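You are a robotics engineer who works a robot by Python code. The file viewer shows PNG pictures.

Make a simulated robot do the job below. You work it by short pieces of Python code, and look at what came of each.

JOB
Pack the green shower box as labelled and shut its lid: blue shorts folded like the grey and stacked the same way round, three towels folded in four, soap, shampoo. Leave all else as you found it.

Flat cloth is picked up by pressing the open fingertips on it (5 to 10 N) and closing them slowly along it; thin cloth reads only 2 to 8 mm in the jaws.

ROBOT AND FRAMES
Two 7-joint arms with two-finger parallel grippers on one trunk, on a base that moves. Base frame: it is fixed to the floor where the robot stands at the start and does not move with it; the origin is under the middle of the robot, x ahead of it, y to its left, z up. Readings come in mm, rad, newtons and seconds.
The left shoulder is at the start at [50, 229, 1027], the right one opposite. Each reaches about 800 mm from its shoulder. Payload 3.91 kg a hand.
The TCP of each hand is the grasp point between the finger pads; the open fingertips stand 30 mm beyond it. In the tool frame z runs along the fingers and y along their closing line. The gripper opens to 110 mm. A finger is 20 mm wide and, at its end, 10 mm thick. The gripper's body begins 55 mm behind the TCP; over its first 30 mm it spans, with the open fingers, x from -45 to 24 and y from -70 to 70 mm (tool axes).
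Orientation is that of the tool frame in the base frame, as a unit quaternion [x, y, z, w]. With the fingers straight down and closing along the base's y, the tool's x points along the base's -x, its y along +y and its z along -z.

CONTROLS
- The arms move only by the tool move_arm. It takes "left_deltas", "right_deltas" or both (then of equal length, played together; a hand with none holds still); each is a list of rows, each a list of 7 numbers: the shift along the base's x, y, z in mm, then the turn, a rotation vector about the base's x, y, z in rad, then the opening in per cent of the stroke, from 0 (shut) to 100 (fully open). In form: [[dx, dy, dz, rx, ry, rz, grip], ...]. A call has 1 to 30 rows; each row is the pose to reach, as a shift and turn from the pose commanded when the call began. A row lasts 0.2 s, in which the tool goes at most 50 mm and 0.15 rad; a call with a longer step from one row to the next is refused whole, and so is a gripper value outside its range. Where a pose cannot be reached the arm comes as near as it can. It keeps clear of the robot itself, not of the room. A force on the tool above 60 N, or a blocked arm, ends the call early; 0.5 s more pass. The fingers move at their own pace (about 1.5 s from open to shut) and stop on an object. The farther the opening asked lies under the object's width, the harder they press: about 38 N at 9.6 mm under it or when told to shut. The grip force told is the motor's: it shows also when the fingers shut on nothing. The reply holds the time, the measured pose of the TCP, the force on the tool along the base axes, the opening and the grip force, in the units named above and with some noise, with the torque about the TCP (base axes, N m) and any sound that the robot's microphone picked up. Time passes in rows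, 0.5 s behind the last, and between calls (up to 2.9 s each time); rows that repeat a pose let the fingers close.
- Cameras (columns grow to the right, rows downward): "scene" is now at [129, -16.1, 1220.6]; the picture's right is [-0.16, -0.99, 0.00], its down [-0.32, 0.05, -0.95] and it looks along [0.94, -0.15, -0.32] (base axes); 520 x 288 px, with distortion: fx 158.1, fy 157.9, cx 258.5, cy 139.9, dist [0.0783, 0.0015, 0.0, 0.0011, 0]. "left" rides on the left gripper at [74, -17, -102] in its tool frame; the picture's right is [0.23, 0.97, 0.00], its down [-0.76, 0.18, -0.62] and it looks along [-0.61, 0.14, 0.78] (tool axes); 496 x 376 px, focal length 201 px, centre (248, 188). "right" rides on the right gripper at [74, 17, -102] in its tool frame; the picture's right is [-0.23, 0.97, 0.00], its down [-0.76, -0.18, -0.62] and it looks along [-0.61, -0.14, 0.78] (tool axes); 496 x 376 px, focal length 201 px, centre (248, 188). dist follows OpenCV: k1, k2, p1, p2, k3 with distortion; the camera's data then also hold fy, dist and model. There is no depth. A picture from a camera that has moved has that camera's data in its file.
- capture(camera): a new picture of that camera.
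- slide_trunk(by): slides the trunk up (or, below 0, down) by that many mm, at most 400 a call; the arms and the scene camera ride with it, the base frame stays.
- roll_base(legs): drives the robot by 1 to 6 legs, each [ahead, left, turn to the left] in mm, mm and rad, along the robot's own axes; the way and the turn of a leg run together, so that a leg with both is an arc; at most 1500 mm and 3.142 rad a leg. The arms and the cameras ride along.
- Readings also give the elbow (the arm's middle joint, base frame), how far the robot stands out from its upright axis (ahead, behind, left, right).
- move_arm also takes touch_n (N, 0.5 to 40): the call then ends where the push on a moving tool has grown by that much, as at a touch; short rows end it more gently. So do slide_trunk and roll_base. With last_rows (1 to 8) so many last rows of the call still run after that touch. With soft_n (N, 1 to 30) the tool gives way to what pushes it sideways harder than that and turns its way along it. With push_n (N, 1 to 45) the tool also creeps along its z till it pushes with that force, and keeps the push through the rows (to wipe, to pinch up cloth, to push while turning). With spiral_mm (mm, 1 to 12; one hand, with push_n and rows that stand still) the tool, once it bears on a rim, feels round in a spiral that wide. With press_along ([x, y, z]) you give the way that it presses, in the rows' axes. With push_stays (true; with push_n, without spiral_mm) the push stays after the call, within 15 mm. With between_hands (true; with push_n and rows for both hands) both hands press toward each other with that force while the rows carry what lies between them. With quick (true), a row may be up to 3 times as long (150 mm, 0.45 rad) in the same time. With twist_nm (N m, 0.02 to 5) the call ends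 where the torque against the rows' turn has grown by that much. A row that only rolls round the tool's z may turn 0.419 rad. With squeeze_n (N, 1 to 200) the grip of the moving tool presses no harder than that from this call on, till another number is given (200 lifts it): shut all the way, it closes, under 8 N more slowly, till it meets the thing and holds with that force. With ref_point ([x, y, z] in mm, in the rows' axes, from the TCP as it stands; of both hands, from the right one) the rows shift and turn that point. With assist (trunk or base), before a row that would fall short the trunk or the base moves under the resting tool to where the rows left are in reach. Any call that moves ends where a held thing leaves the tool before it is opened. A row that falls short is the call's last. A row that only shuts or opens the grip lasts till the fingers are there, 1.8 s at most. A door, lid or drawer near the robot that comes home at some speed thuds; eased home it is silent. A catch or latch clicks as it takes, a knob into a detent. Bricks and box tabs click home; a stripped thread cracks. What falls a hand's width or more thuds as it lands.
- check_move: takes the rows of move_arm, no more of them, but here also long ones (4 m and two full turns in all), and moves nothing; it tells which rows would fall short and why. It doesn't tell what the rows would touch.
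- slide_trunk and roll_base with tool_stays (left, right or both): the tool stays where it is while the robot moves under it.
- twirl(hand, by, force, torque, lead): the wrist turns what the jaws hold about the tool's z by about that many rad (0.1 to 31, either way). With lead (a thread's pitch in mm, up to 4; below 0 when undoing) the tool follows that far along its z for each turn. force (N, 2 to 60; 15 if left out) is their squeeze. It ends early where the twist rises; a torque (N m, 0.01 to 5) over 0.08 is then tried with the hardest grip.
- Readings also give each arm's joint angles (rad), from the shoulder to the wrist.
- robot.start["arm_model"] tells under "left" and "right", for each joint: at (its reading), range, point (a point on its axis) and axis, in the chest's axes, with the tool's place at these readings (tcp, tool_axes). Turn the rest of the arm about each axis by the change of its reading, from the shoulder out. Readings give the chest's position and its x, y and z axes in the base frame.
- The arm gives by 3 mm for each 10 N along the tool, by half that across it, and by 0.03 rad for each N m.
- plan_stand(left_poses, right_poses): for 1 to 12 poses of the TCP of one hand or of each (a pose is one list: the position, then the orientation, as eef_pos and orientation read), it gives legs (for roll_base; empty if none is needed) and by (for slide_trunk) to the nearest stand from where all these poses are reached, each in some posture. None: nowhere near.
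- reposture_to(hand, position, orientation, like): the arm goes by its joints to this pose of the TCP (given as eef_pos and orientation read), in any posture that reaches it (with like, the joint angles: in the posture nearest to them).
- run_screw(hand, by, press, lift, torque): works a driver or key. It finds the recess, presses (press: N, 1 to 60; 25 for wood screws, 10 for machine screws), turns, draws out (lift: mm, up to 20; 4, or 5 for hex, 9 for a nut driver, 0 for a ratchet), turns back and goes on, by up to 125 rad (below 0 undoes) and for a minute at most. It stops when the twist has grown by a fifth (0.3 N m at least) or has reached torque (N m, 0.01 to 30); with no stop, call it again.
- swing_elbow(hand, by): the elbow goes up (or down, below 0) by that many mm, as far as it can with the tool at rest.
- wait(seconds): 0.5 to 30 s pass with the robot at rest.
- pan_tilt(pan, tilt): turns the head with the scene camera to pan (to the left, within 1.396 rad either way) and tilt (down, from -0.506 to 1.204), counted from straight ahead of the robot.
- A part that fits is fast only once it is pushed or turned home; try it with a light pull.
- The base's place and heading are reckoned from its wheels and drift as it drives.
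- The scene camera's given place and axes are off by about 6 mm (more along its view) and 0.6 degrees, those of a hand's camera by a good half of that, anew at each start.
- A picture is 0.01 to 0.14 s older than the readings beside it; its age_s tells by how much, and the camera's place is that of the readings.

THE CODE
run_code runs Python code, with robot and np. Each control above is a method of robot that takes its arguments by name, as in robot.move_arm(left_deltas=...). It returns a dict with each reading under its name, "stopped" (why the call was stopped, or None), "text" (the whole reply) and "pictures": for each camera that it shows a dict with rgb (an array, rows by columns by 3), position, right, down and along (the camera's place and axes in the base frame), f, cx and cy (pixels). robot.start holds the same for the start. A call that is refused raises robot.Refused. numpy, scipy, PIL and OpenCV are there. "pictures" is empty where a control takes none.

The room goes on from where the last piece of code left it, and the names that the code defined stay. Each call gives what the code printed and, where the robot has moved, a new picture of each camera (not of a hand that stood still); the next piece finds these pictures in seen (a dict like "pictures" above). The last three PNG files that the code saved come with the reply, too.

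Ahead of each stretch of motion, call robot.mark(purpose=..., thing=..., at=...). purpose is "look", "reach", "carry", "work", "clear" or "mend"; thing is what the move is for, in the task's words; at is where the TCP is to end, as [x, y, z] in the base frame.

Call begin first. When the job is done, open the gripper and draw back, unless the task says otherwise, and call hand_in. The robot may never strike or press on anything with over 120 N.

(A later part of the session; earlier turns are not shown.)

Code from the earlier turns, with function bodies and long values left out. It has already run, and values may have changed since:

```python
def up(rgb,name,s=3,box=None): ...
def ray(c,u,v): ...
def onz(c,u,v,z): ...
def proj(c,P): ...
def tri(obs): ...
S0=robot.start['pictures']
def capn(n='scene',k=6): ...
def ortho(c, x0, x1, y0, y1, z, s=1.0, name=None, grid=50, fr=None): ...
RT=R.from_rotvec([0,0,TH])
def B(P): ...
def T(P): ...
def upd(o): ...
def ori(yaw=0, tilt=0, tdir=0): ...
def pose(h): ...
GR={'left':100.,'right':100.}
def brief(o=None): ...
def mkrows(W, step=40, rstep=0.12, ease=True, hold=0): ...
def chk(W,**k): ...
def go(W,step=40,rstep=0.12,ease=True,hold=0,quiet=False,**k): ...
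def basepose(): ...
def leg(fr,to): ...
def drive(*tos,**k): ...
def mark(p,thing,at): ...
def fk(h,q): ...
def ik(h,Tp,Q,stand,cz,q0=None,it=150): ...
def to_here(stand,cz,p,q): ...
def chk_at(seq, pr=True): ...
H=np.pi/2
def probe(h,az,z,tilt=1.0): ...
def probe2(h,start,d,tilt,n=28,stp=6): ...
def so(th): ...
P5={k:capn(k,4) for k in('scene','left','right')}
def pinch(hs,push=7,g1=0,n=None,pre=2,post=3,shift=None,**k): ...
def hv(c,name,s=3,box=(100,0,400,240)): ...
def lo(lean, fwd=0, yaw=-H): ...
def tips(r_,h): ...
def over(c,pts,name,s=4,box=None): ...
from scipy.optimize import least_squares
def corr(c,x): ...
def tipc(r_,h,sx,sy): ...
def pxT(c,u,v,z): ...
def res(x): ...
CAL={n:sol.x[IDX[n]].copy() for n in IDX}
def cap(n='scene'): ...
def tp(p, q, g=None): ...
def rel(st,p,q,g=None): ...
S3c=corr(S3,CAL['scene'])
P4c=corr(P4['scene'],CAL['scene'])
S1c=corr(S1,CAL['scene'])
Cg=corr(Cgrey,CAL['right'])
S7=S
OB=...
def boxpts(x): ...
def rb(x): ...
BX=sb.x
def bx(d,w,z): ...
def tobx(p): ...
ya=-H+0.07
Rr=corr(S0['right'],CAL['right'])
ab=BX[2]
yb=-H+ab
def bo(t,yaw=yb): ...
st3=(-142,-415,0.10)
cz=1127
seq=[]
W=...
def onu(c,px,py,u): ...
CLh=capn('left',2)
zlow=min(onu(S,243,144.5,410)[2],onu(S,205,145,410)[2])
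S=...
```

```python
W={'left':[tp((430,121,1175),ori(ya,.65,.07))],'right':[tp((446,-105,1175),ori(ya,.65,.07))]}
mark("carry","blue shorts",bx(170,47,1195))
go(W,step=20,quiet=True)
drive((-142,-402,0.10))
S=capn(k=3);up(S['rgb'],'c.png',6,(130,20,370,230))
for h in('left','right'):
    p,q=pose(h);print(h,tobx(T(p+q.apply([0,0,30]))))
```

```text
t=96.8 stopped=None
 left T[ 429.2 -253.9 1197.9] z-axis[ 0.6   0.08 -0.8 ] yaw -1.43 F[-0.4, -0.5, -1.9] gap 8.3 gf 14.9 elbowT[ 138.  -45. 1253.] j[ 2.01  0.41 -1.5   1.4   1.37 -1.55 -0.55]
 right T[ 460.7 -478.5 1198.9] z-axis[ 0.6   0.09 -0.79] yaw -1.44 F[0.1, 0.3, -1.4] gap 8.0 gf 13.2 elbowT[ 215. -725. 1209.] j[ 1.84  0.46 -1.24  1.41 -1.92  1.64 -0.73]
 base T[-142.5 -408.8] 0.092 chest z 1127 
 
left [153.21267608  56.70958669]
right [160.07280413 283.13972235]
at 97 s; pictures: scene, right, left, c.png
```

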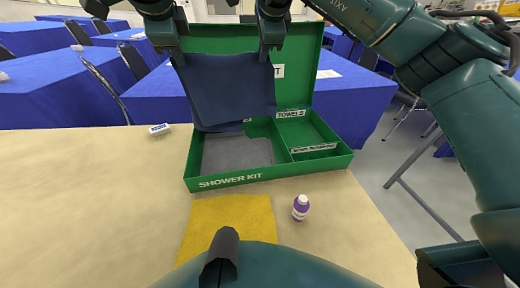

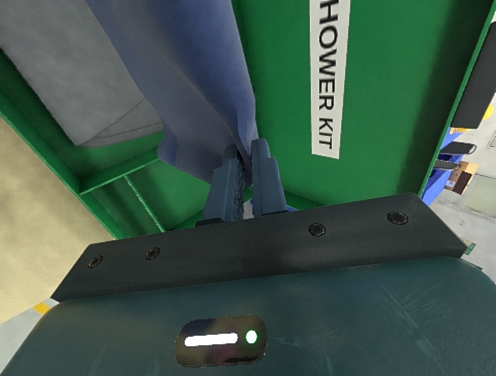

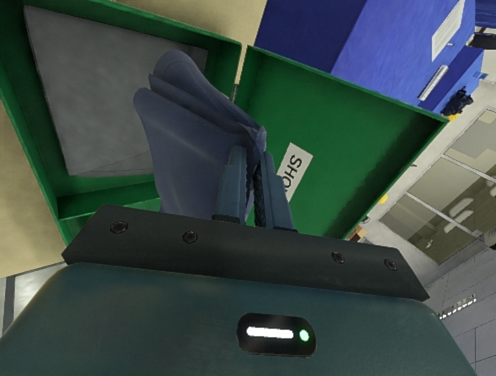

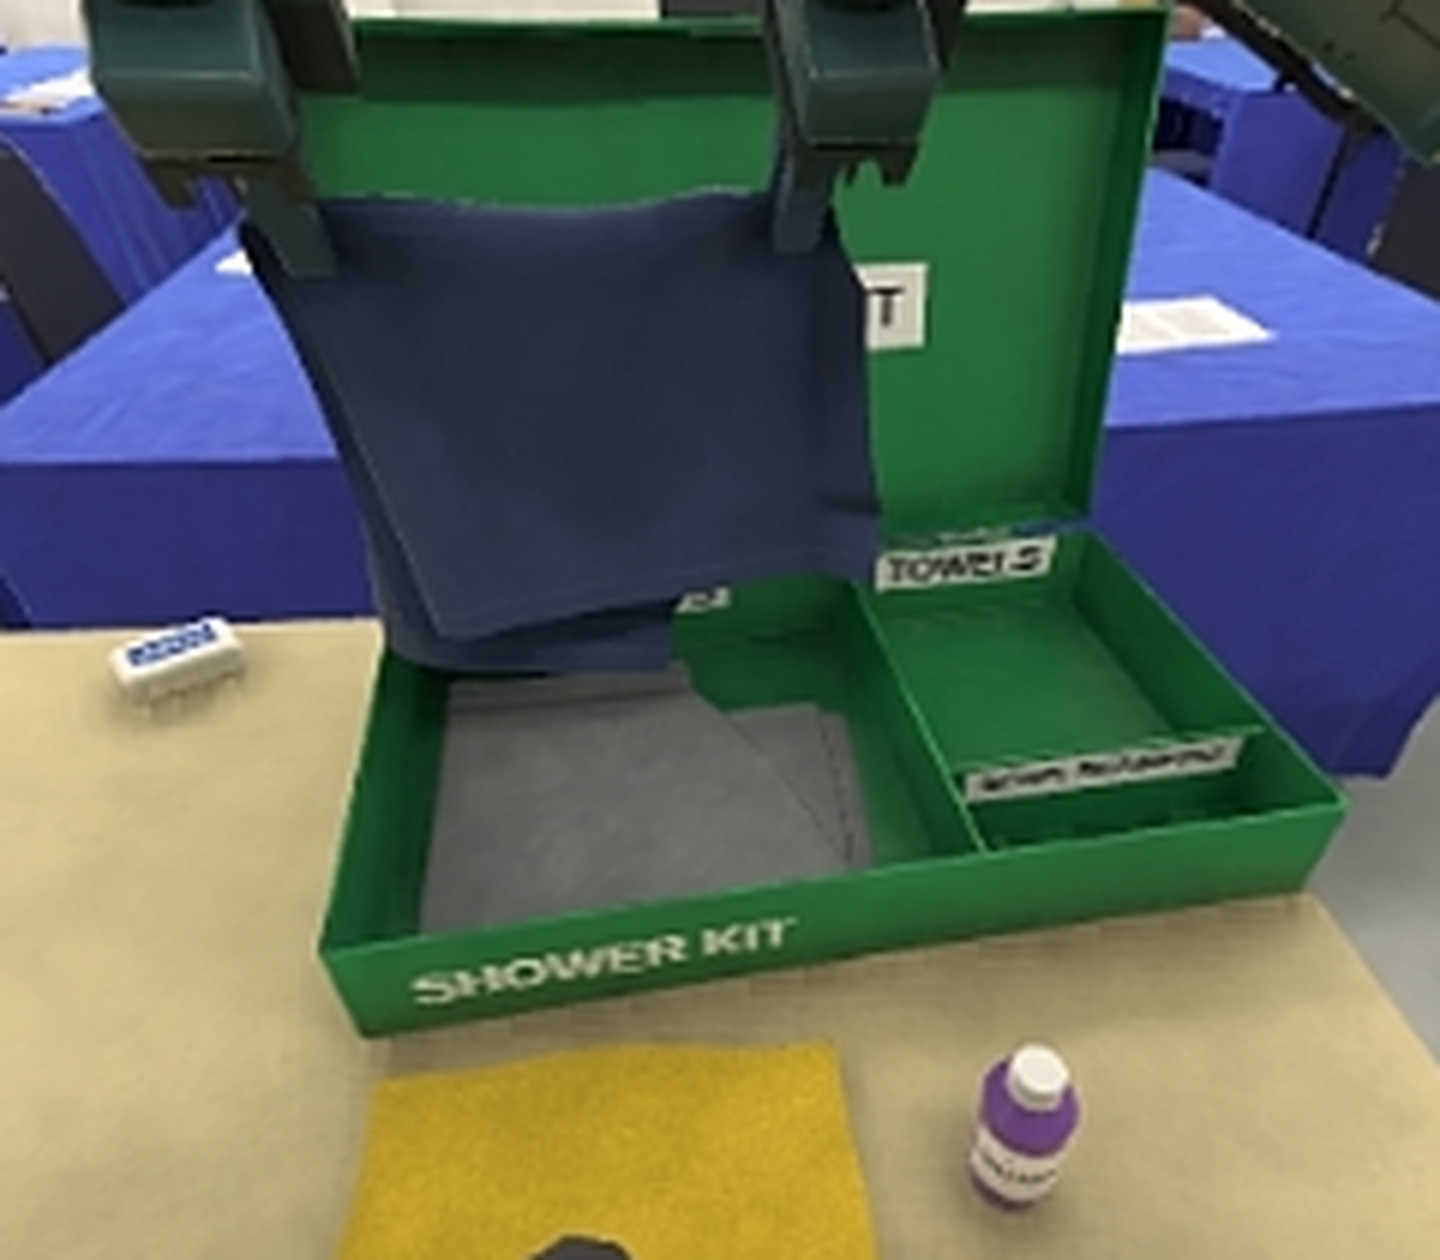

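```python
S8=S;CL8=capn('left',3);CR8=capn('right',3)
OBn=[(S8,dict(FLt=(182.8,177.8),FLb=(190.3,192.3),FRt=(354.2,153.3),dF=(293.7,161.5),BRt=(311.5,107.8),cR=(340.8,140.8),cL=(288.3,147.8),TRf=(324.5,21.5))),
     (CL8,dict(BLt=(241,44),HLf=(248,45.5),TLf=(448,118))),(CR8,dict(dF=(80,193),cL=(125,176)))]
def rb2(x):
    P=boxpts(x[:14]);y=x[:14].copy();y[:3]+=x[14:17]*[1,1,.001];Pn=boxpts(y)
    return np.r_[np.concatenate([proj(c,B(P[k]))[0]-px for c,d in OB for k,px in d.items()]),np.concatenate([proj(c,B(Pn[k]))[0]-px for c,d in OBn for k,px in d.items()]),x[14:17]/[8,8,10]]
sb=least_squares(rb2,np.r_[BX,0,0,0],loss='soft_l1');BX=sb.x[:14].copy();BX[:3]+=sb.x[14:17]*[1,1,.001]
print(dict(zip('u0 v0 a W D H div cross ph Ll fl hu hz ov'.split(),BX.round(3).tolist())),sb.x[14:],sb.fun[-30:].round(1))
def BF(P):
    P=np.atleast_2d(P);u0,v0,a=BX[:3];d=P[:,0];w=-P[:,1]
    return B(np.c_[u0+d*np.cos(a)+w*np.sin(a),v0+d*np.sin(a)-w*np.cos(a),P[:,2]])
ortho(S8,-30,380,-620,40,818,2,'a.png',50,BF);
for h in('left','right'):
    p,q=pose(h);print(h,tobx(T(p+q.apply([0,0,30]))))
p_=T(tri([(S8,196,129),(CL8,172,51)])[0]);print('band',tobx(p_),p_[2])
p_=T(tri([(S8,275.5,116),(CR8,158,157)])[0]);print('hem out',tobx(p_),p_[2])
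p_=T(tri([(S8,204.5,126),(CL8,135,92)])[0]);print('hem in',tobx(p_),p_[2])
p_=T(tri([(Cg,104,74),(CR8,72,143),(CL8,68,173)])[0]);print('grey corner',tobx(p_),p_[2])
```

```text
{'u0': 285.889, 'v0': -213.503, 'a': 0.104, 'W': 585.245, 'D': 343.116, 'H': 72.994, 'div': 364.194, 'cross': 73.922, 'ph': 0.153, 'Ll': 344.282, 'fl': 42.449, 'hu': 12.574, 'hz': 8.198, 'ov': 1.766} [-2.52768316 -3.47150996 -5.84353976] [-0.2  0.7  1.7 -0.4  0.2 -0.8  0.1  1.   0.4 -0.9 -0.1  0.2 -0.5 -0.8 -0.3  0.6 -1.  -0.4  0.3  0.3  0.1 -0.4 -0.1  0.6 -0.  -0.7 -3.1 -0.3 -0.4 -0.6]
left [156.41663834  54.55300209]
right [164.5550185  280.94079872]
band [192.26667205  28.75287715] 925.7
hem out [128.27233827 322.99620374] 989.6
hem in [128.08478119  73.70768651] 978.2
grey corner [ 30.90584377 296.60935569] 808.8
at 98 s; pictures: a.png
```

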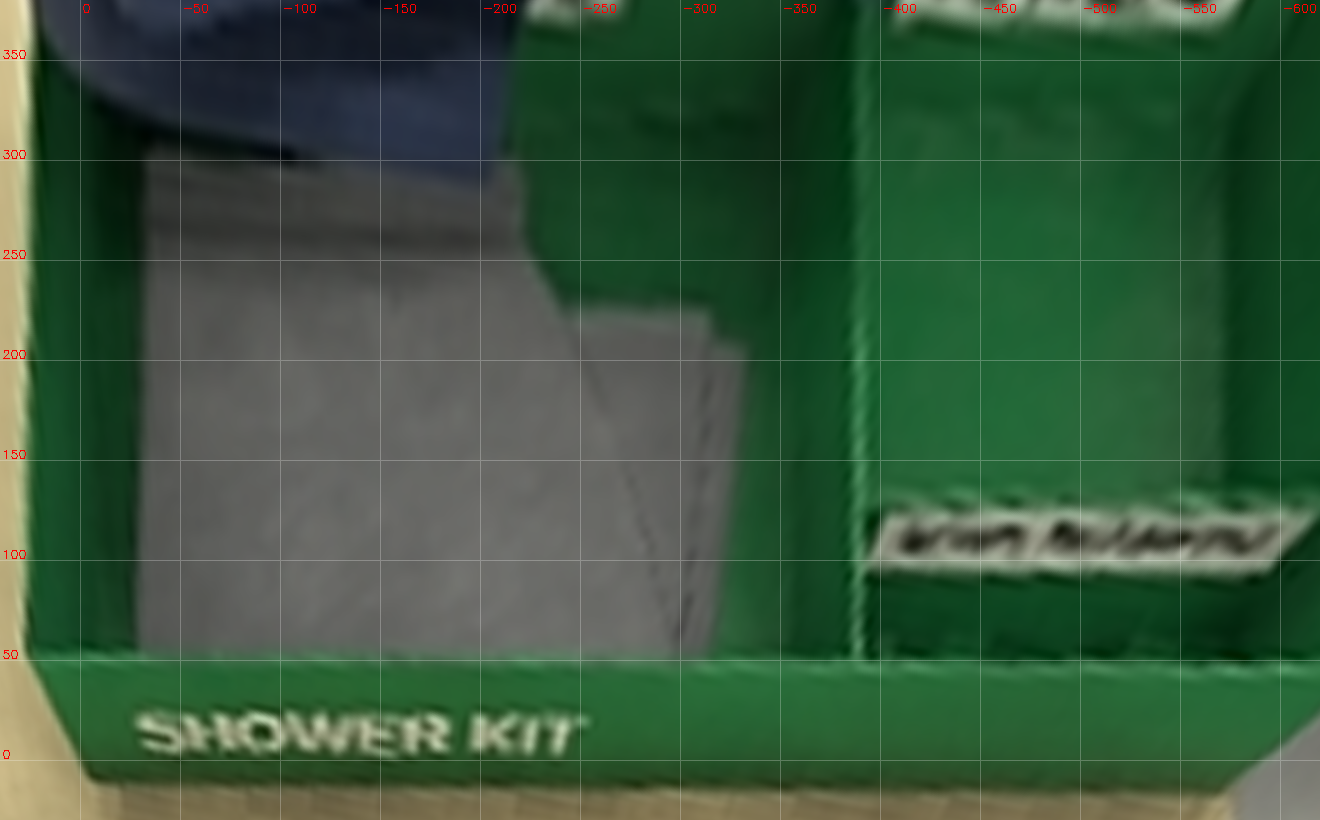

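```python
ab=BX[2];yb=-H+ab
def two(L,wl=54,wr=281):
    return {'left':[tp(bx(d,wl,z),bo(t,yb)) for d,z,t in L],'right':[tp(bx(d,wr,z),bo(t,yb)) for d,z,t in L]}
W=two([(265,1168,.75),(302,1115,.8),(304,1086,.8),(288,1068,.8),(256,1012,.85),(212,998,.8)])
o=chk(W,step=22)
if 'every' in o['text']:
    mark("carry","blue shorts",bx(56,54,870))
    go(W,step=22)
    S=capn(k=3);up(S['rgb'],'c.png',6,(130,40,370,230))
    up(capn('left',2)['rgb'],'a.png',3,(0,0,400,260));up(capn('right',2)['rgb'],'b.png',3,(50,0,450,260))
```

```text
17 rows: every row is in reach
t=102.8 stopped=None
 left T[ 480.3 -247.3 1018.9] z-axis[ 0.71  0.07 -0.7 ] yaw -1.47 F[0.1, 0.0, -1.9] gap 8.0 gf 14.1 elbowT[ 157.  -27. 1163.] j[ 1.7   0.47 -1.68  1.53  0.95 -1.18 -0.34]
 right T[ 504.1 -471.1 1018.5] z-axis[ 0.71  0.07 -0.7 ] yaw -1.47 F[-0.2, 0.3, -1.0] gap 7.7 gf 12.7 elbowT[ 219. -744. 1117.] j[ 1.53  0.53 -1.43  1.56 -2.3   1.27 -0.49]
 base T[-142.5 -408.4] 0.092 chest z 1126 
 left joints allow a turn about the tool's z of: [2.967, -4.363] | right joints allow a turn about the tool's z of: [4.014, -2.793]
at 103 s; pictures: scene, right, left, c.png, a.png, b.png
```

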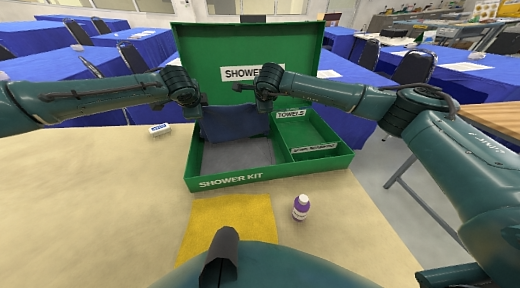

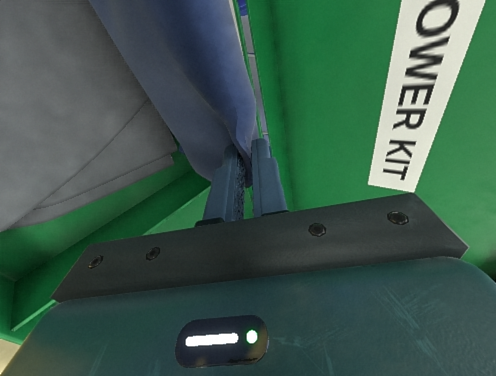

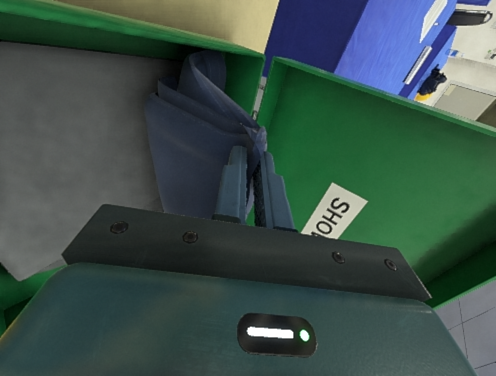

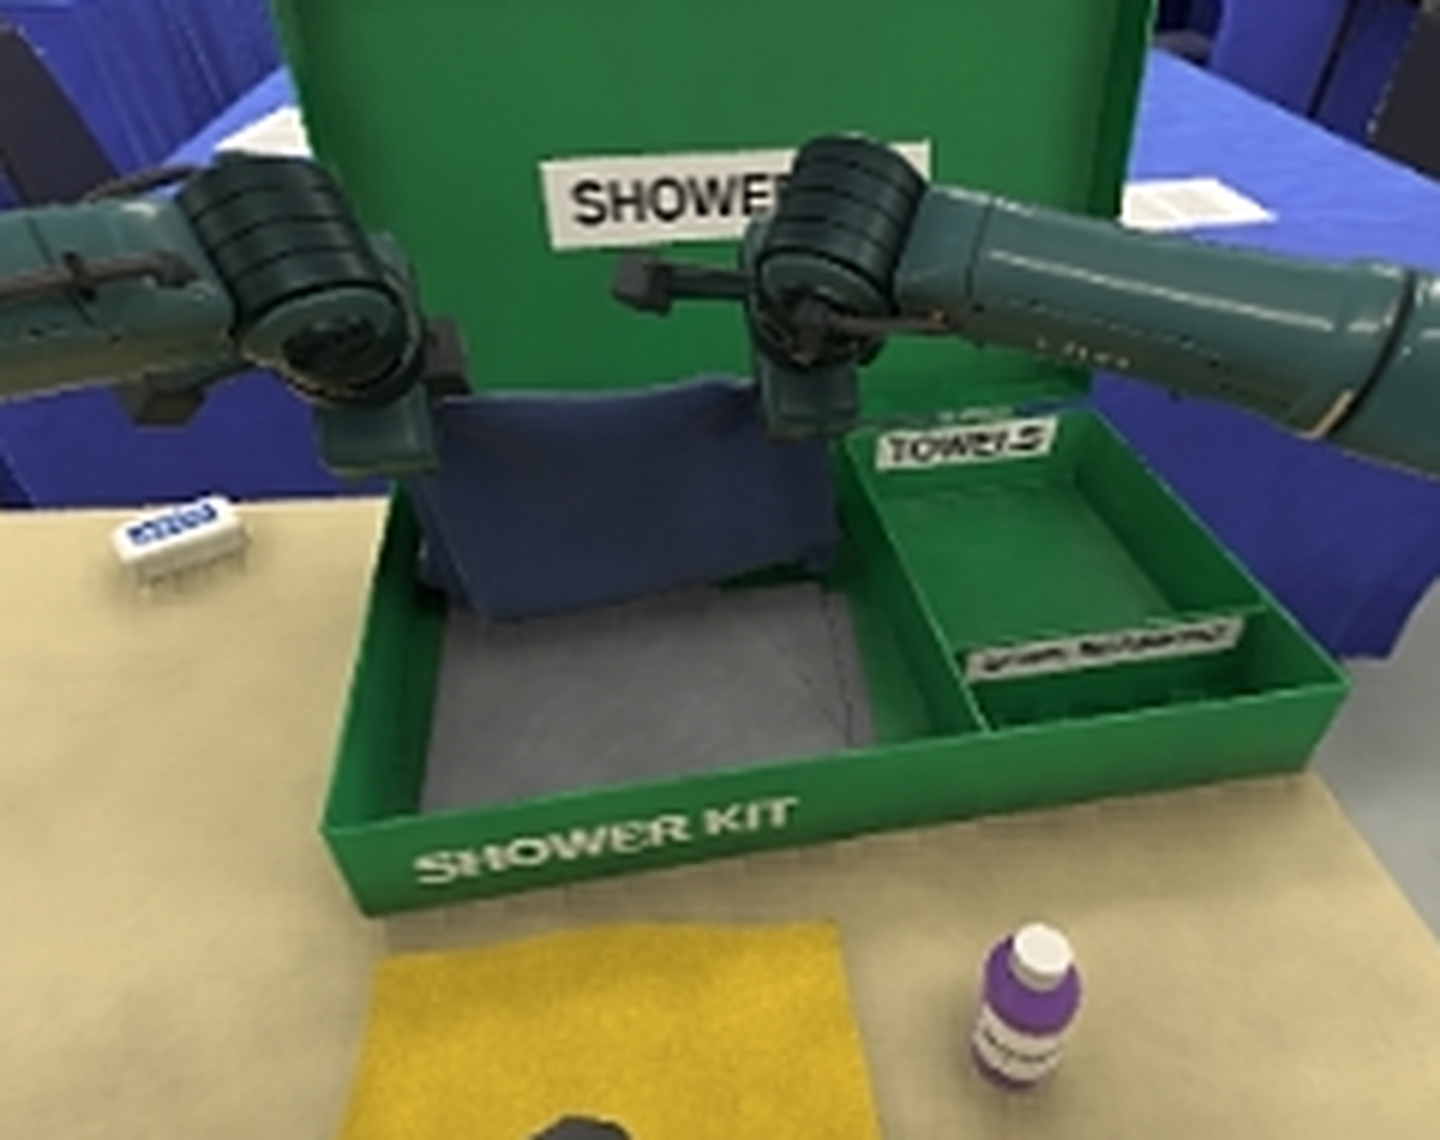

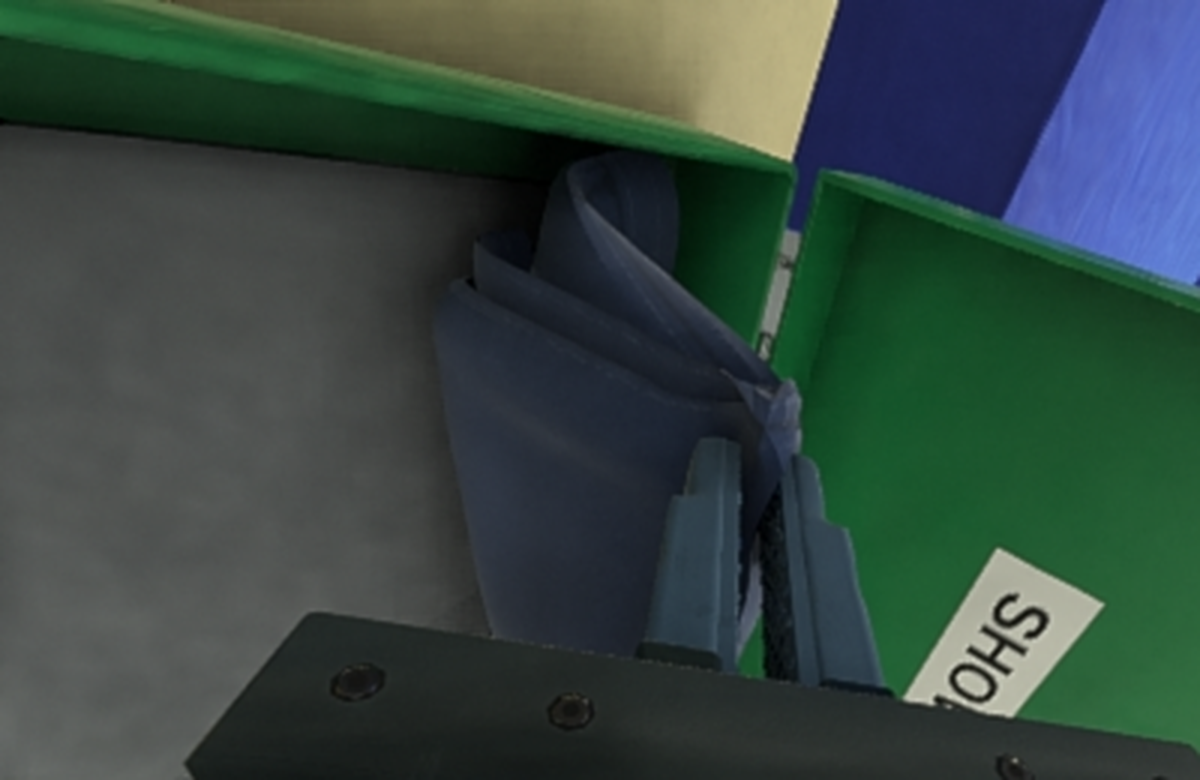

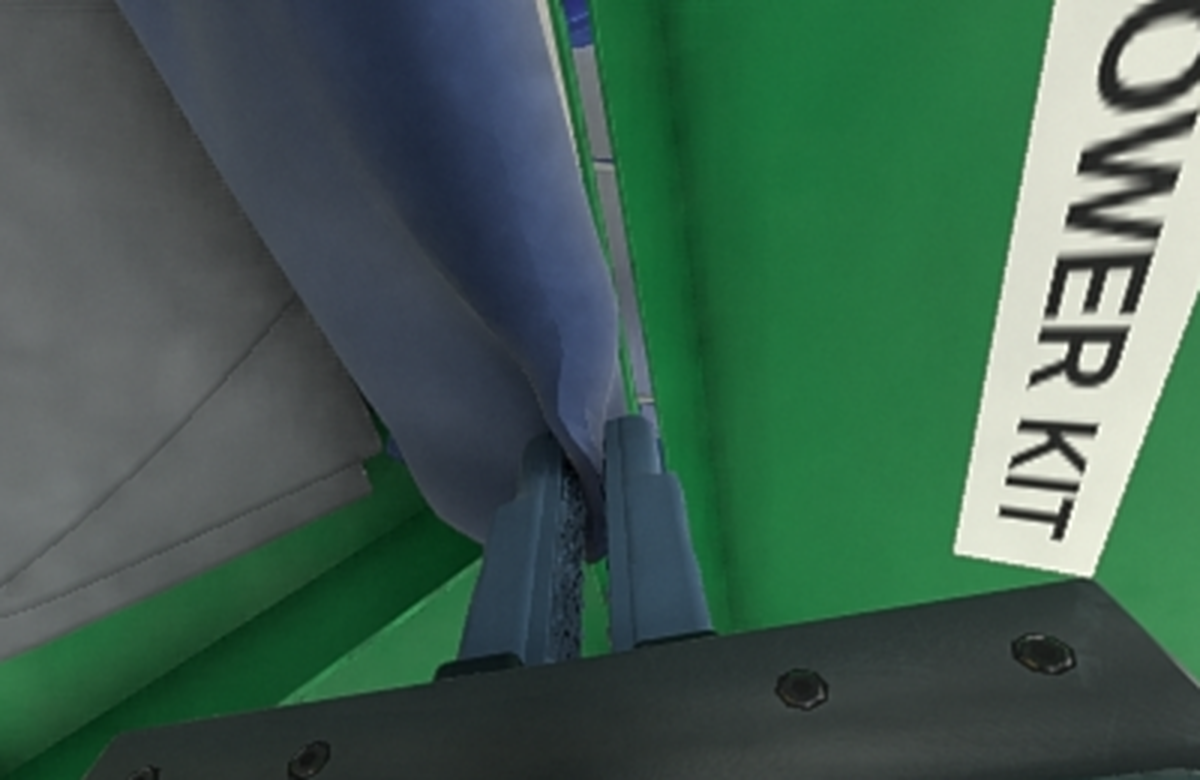

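```python
W=two([(180,976,.7),(122,918,.5),(72,864,.25),(52,841,.12)],55,282)
o=chk(W,step=20)
if 'every' in o['text']:
    go(W,step=20)
    S=capn(k=3);up(S['rgb'],'c.png',6,(130,40,370,230))
    up(capn('left',2)['rgb'],'a.png',3,(100,0,496,260));up(capn('right',2)['rgb'],'b.png',3,(100,0,496,260))
```

```text
12 rows: every row is in reach
t=106.2 stopped=None
 left T[ 340.6 -262.8  871.9] z-axis[ 0.12  0.01 -0.99] yaw -1.46 F[1.2, -0.4, 0.8] gap 7.7 gf 12.7 elbowT[ 153.  -18. 1110.] j[ 1.52  0.5  -1.72  1.64  1.41 -1.36 -0.39]
 right T[ 364.1 -489.   872.1] z-axis[ 0.12  0.01 -0.99] yaw -1.46 F[1.6, 0.3, 1.1] gap 7.4 gf 10.8 elbowT[ 207. -760. 1066.] j[ 1.34  0.59 -1.46  1.67 -1.87  1.51 -0.5 ]
 base T[-142.5 -408.4] 0.092 chest z 1126 
 left joints allow a turn about the tool's z of: [2.618, -3.491] | right joints allow a turn about the tool's z of: [3.84, -2.443]
at 106 s; pictures: scene, right, left, c.png, a.png, b.png
```

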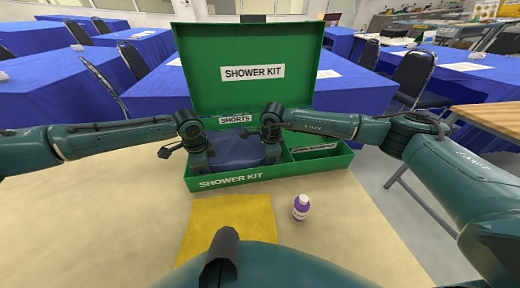

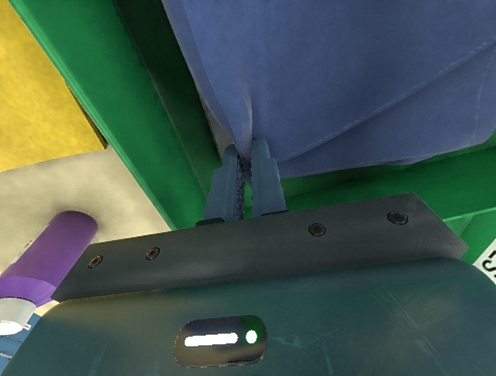

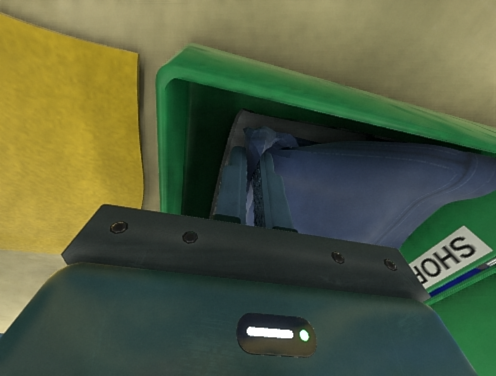

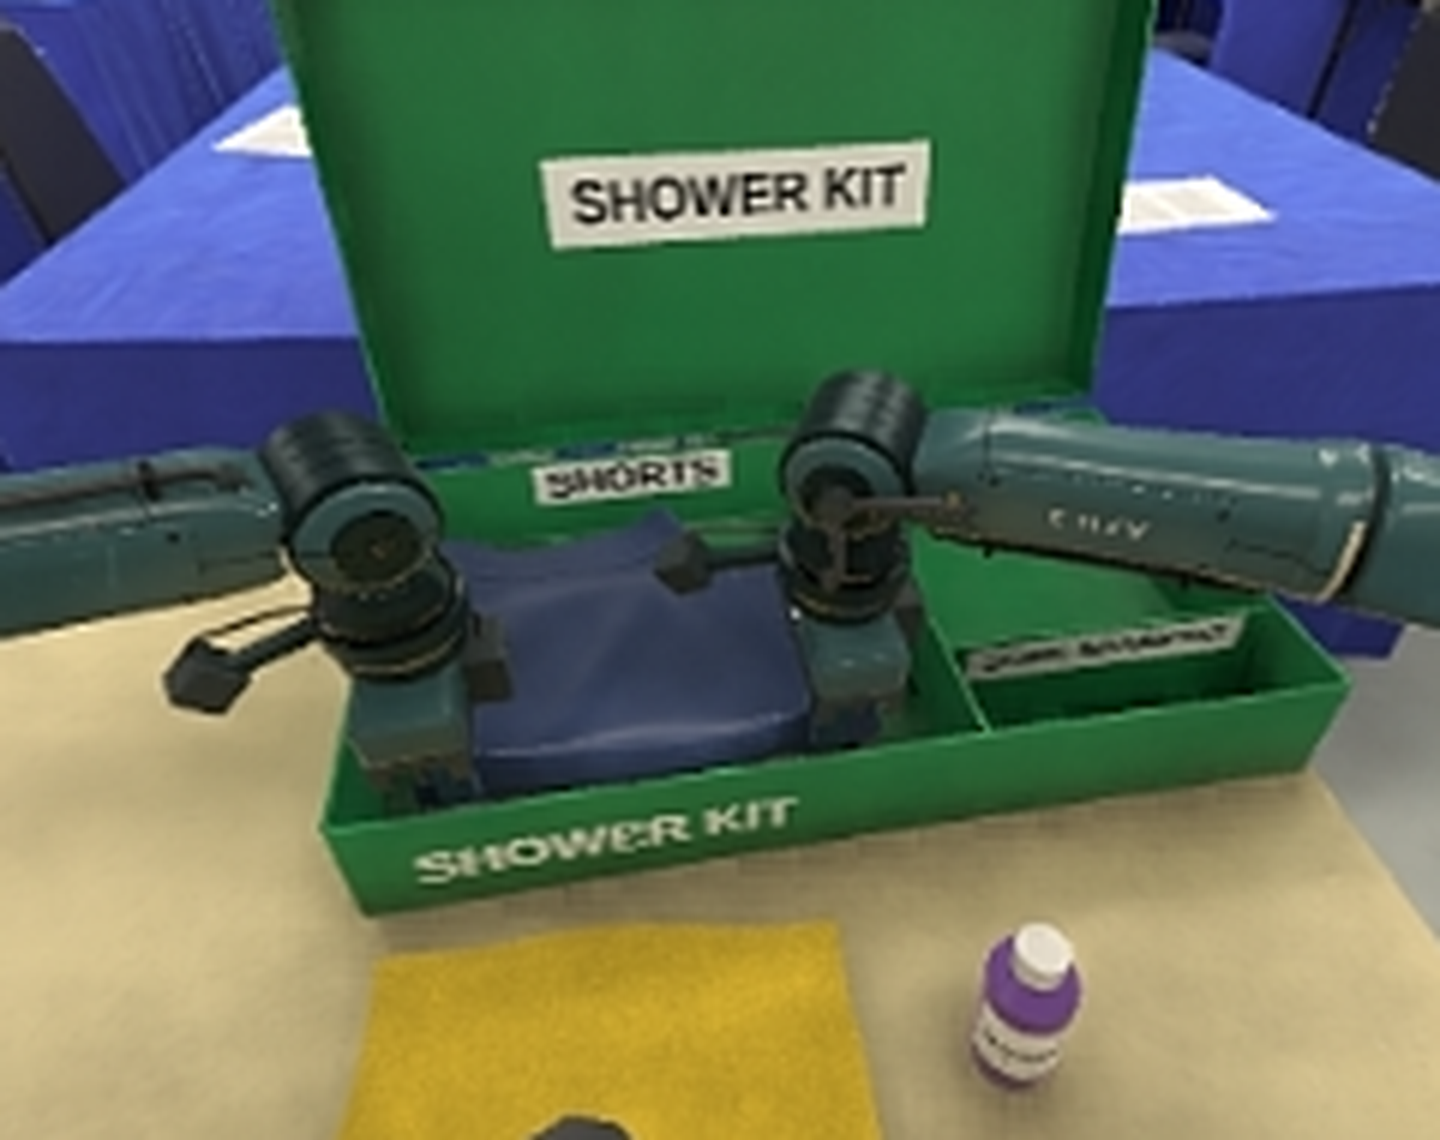

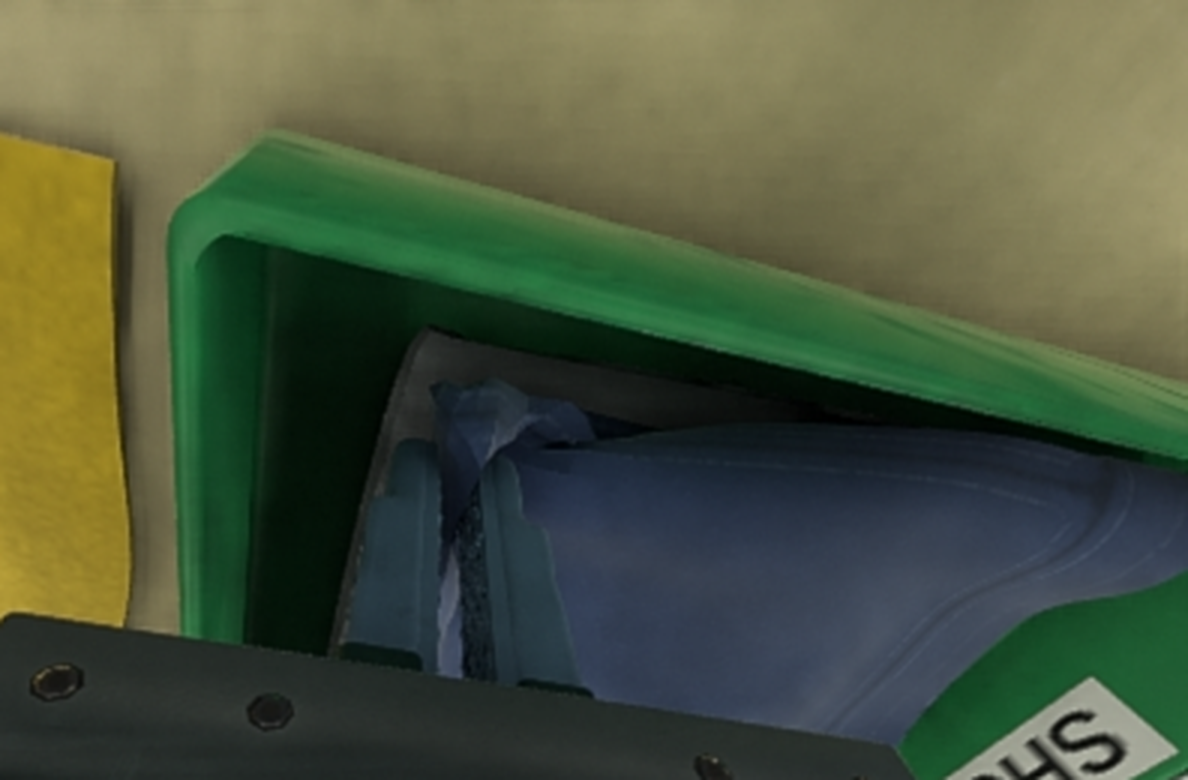

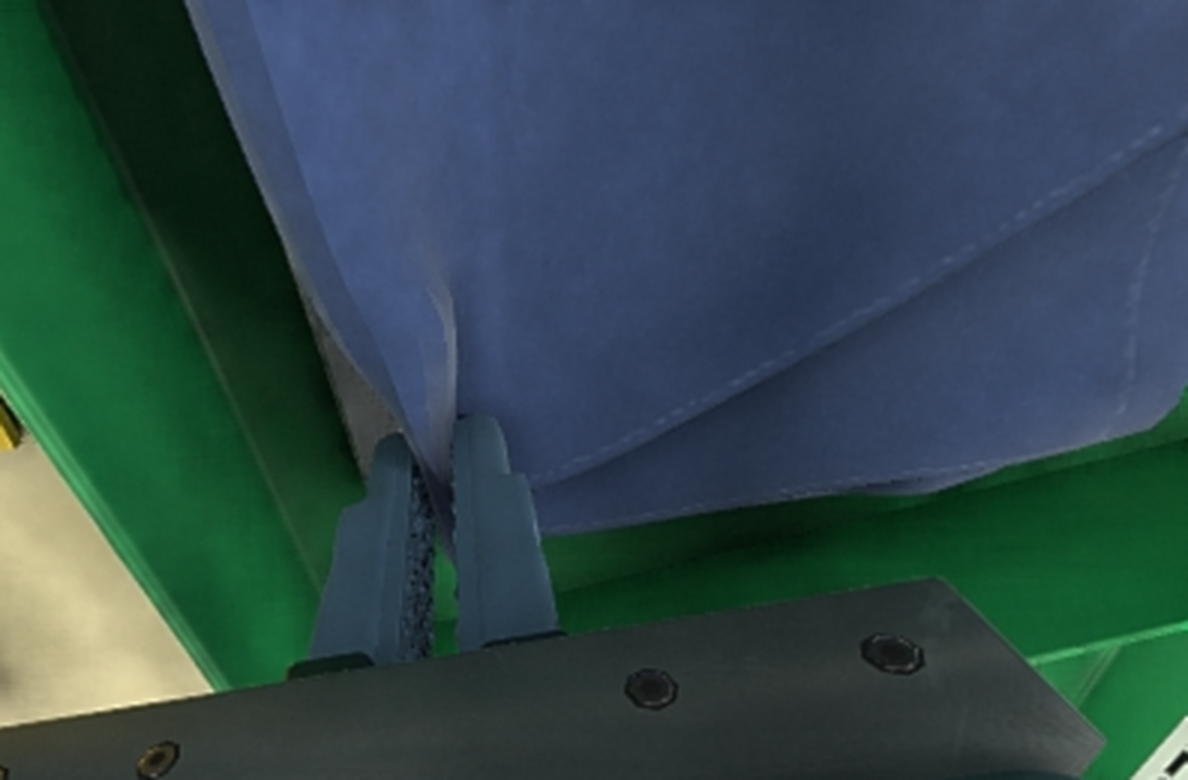

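```python
def grip(**g):
    o=upd(robot.move_arm(**{h+'_deltas':[[0,0,0,0,0,0,v]] for h,v in g.items()}));GR.update(g);return o
mark("clear","blue shorts",bx(60,55,990))
grip(left=26,right=26)
W=two([(54,885,.12),(50,975,.1)],55,282)
go(W,step=25)
S=capn(k=4);up(S['rgb'],'c.png',7,(150,80,370,230))
CLh=capn('left',3);CRh=capn('right',3)
ortho(CLh,-30,380,-400,40,835,2,'a.png',50,BF);up(CLh['rgb'],'b.png',3,(100,0,496,260))
```

```text
t=108.9 stopped=None
 left T[ 338.4 -263.7 1004.7] z-axis[ 0.1   0.02 -1.  ] yaw -1.47 F[-0.1, 0.0, -0.2] gap 28.5 gf 0.0 elbowT[ 150.  -19. 1172.] j[ 1.74  0.5  -1.58  1.62  1.63 -1.6  -0.43]
 right T[ 362.6 -489.7 1006. ] z-axis[ 0.09  0.02 -1.  ] yaw -1.47 F[0.3, -0.4, -0.3] gap 28.5 gf 0.1 elbowT[ 215. -755. 1125.] j[ 1.55  0.57 -1.33  1.66 -1.65  1.75 -0.51]
 base T[-142.5 -408.4] 0.092 chest z 1126 
 left joints allow a turn about the tool's z of: [2.443, -3.491] | right joints allow a turn about the tool's z of: [3.491, -2.443]
at 109 s; pictures: scene, right, left, c.png, a.png, b.png
```

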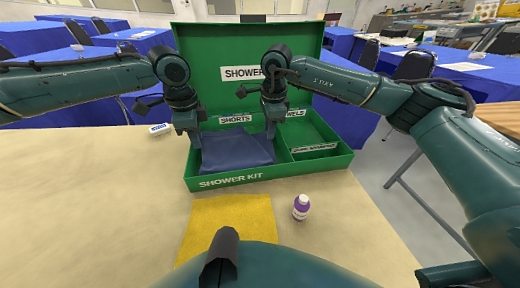

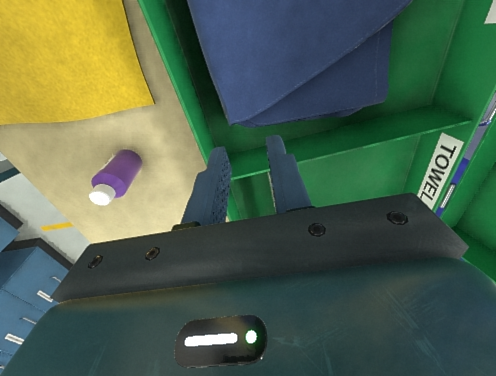

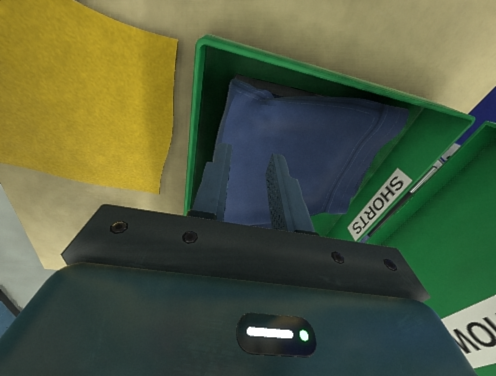

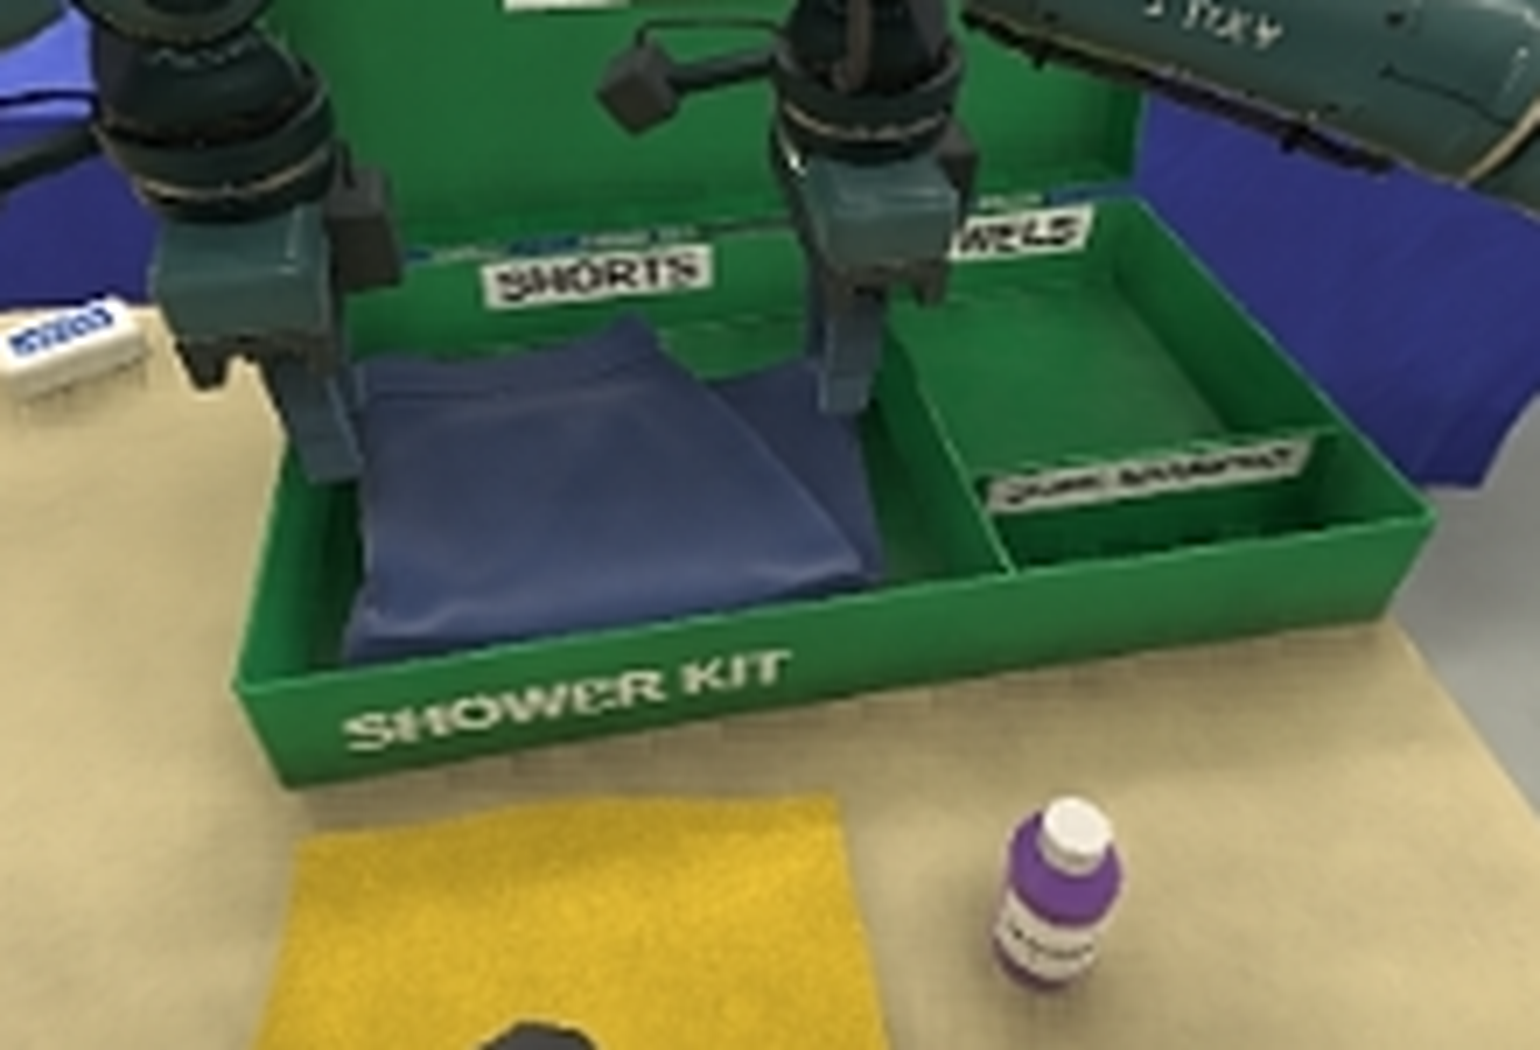

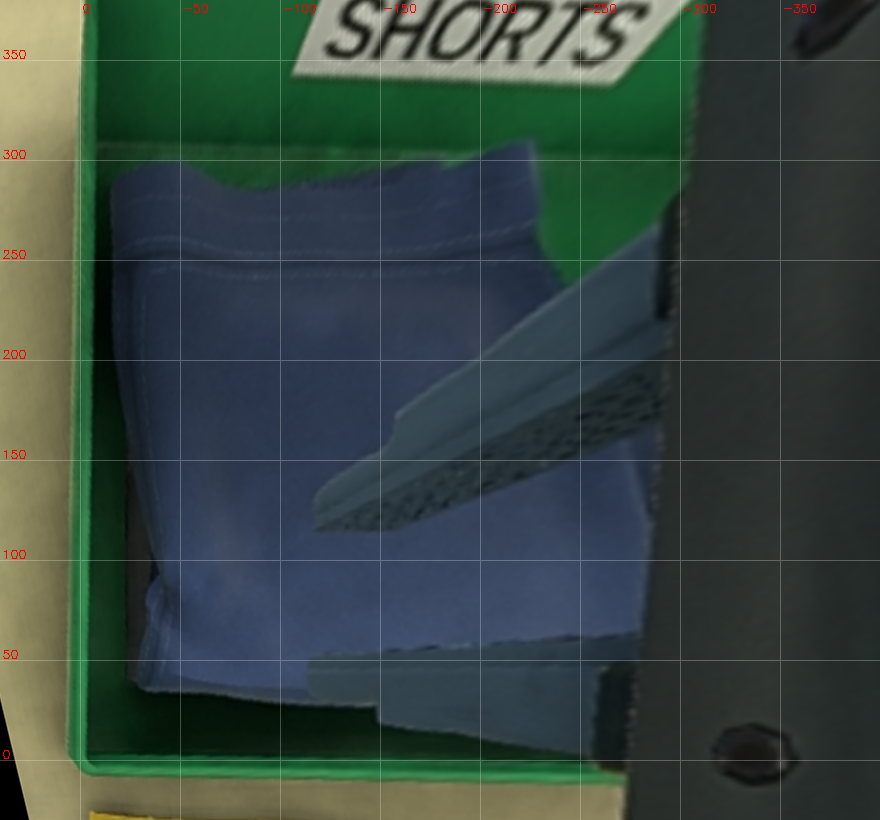

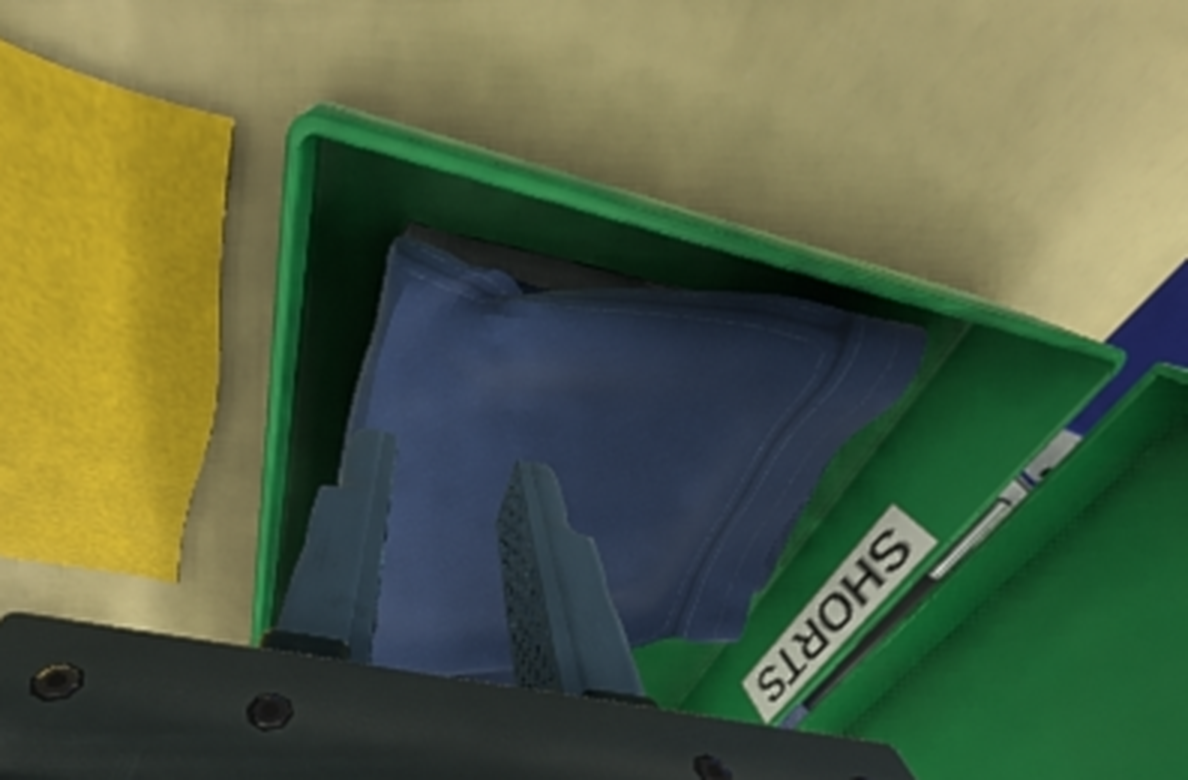

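```python
S9=S;CR9=CRh;CL9=CLh
print('cap top',T(tri([(S9,303.2,198.3),(CR9,99,198),(S3c,389,181.3),(S7,426.5,172)])[0]),tri([(S9,303.2,198.3),(CR9,99,198),(S3c,389,181.3),(S7,426.5,172)])[1])
ortho(CL9,-20,300,-560,-180,806,2.4,'a.png',20,B);ortho(CR9,-20,300,-640,-260,806,2.4,'b.png',20,B)
up(CR9['rgb'],'c.png',7,(60,120,240,240))
```

```text
cap top [ 179.32505338 -553.81894449  896.9       ] [0.8, 5.5, 6.7, 1.7]
at 109 s; pictures: a.png, b.png, c.png
```

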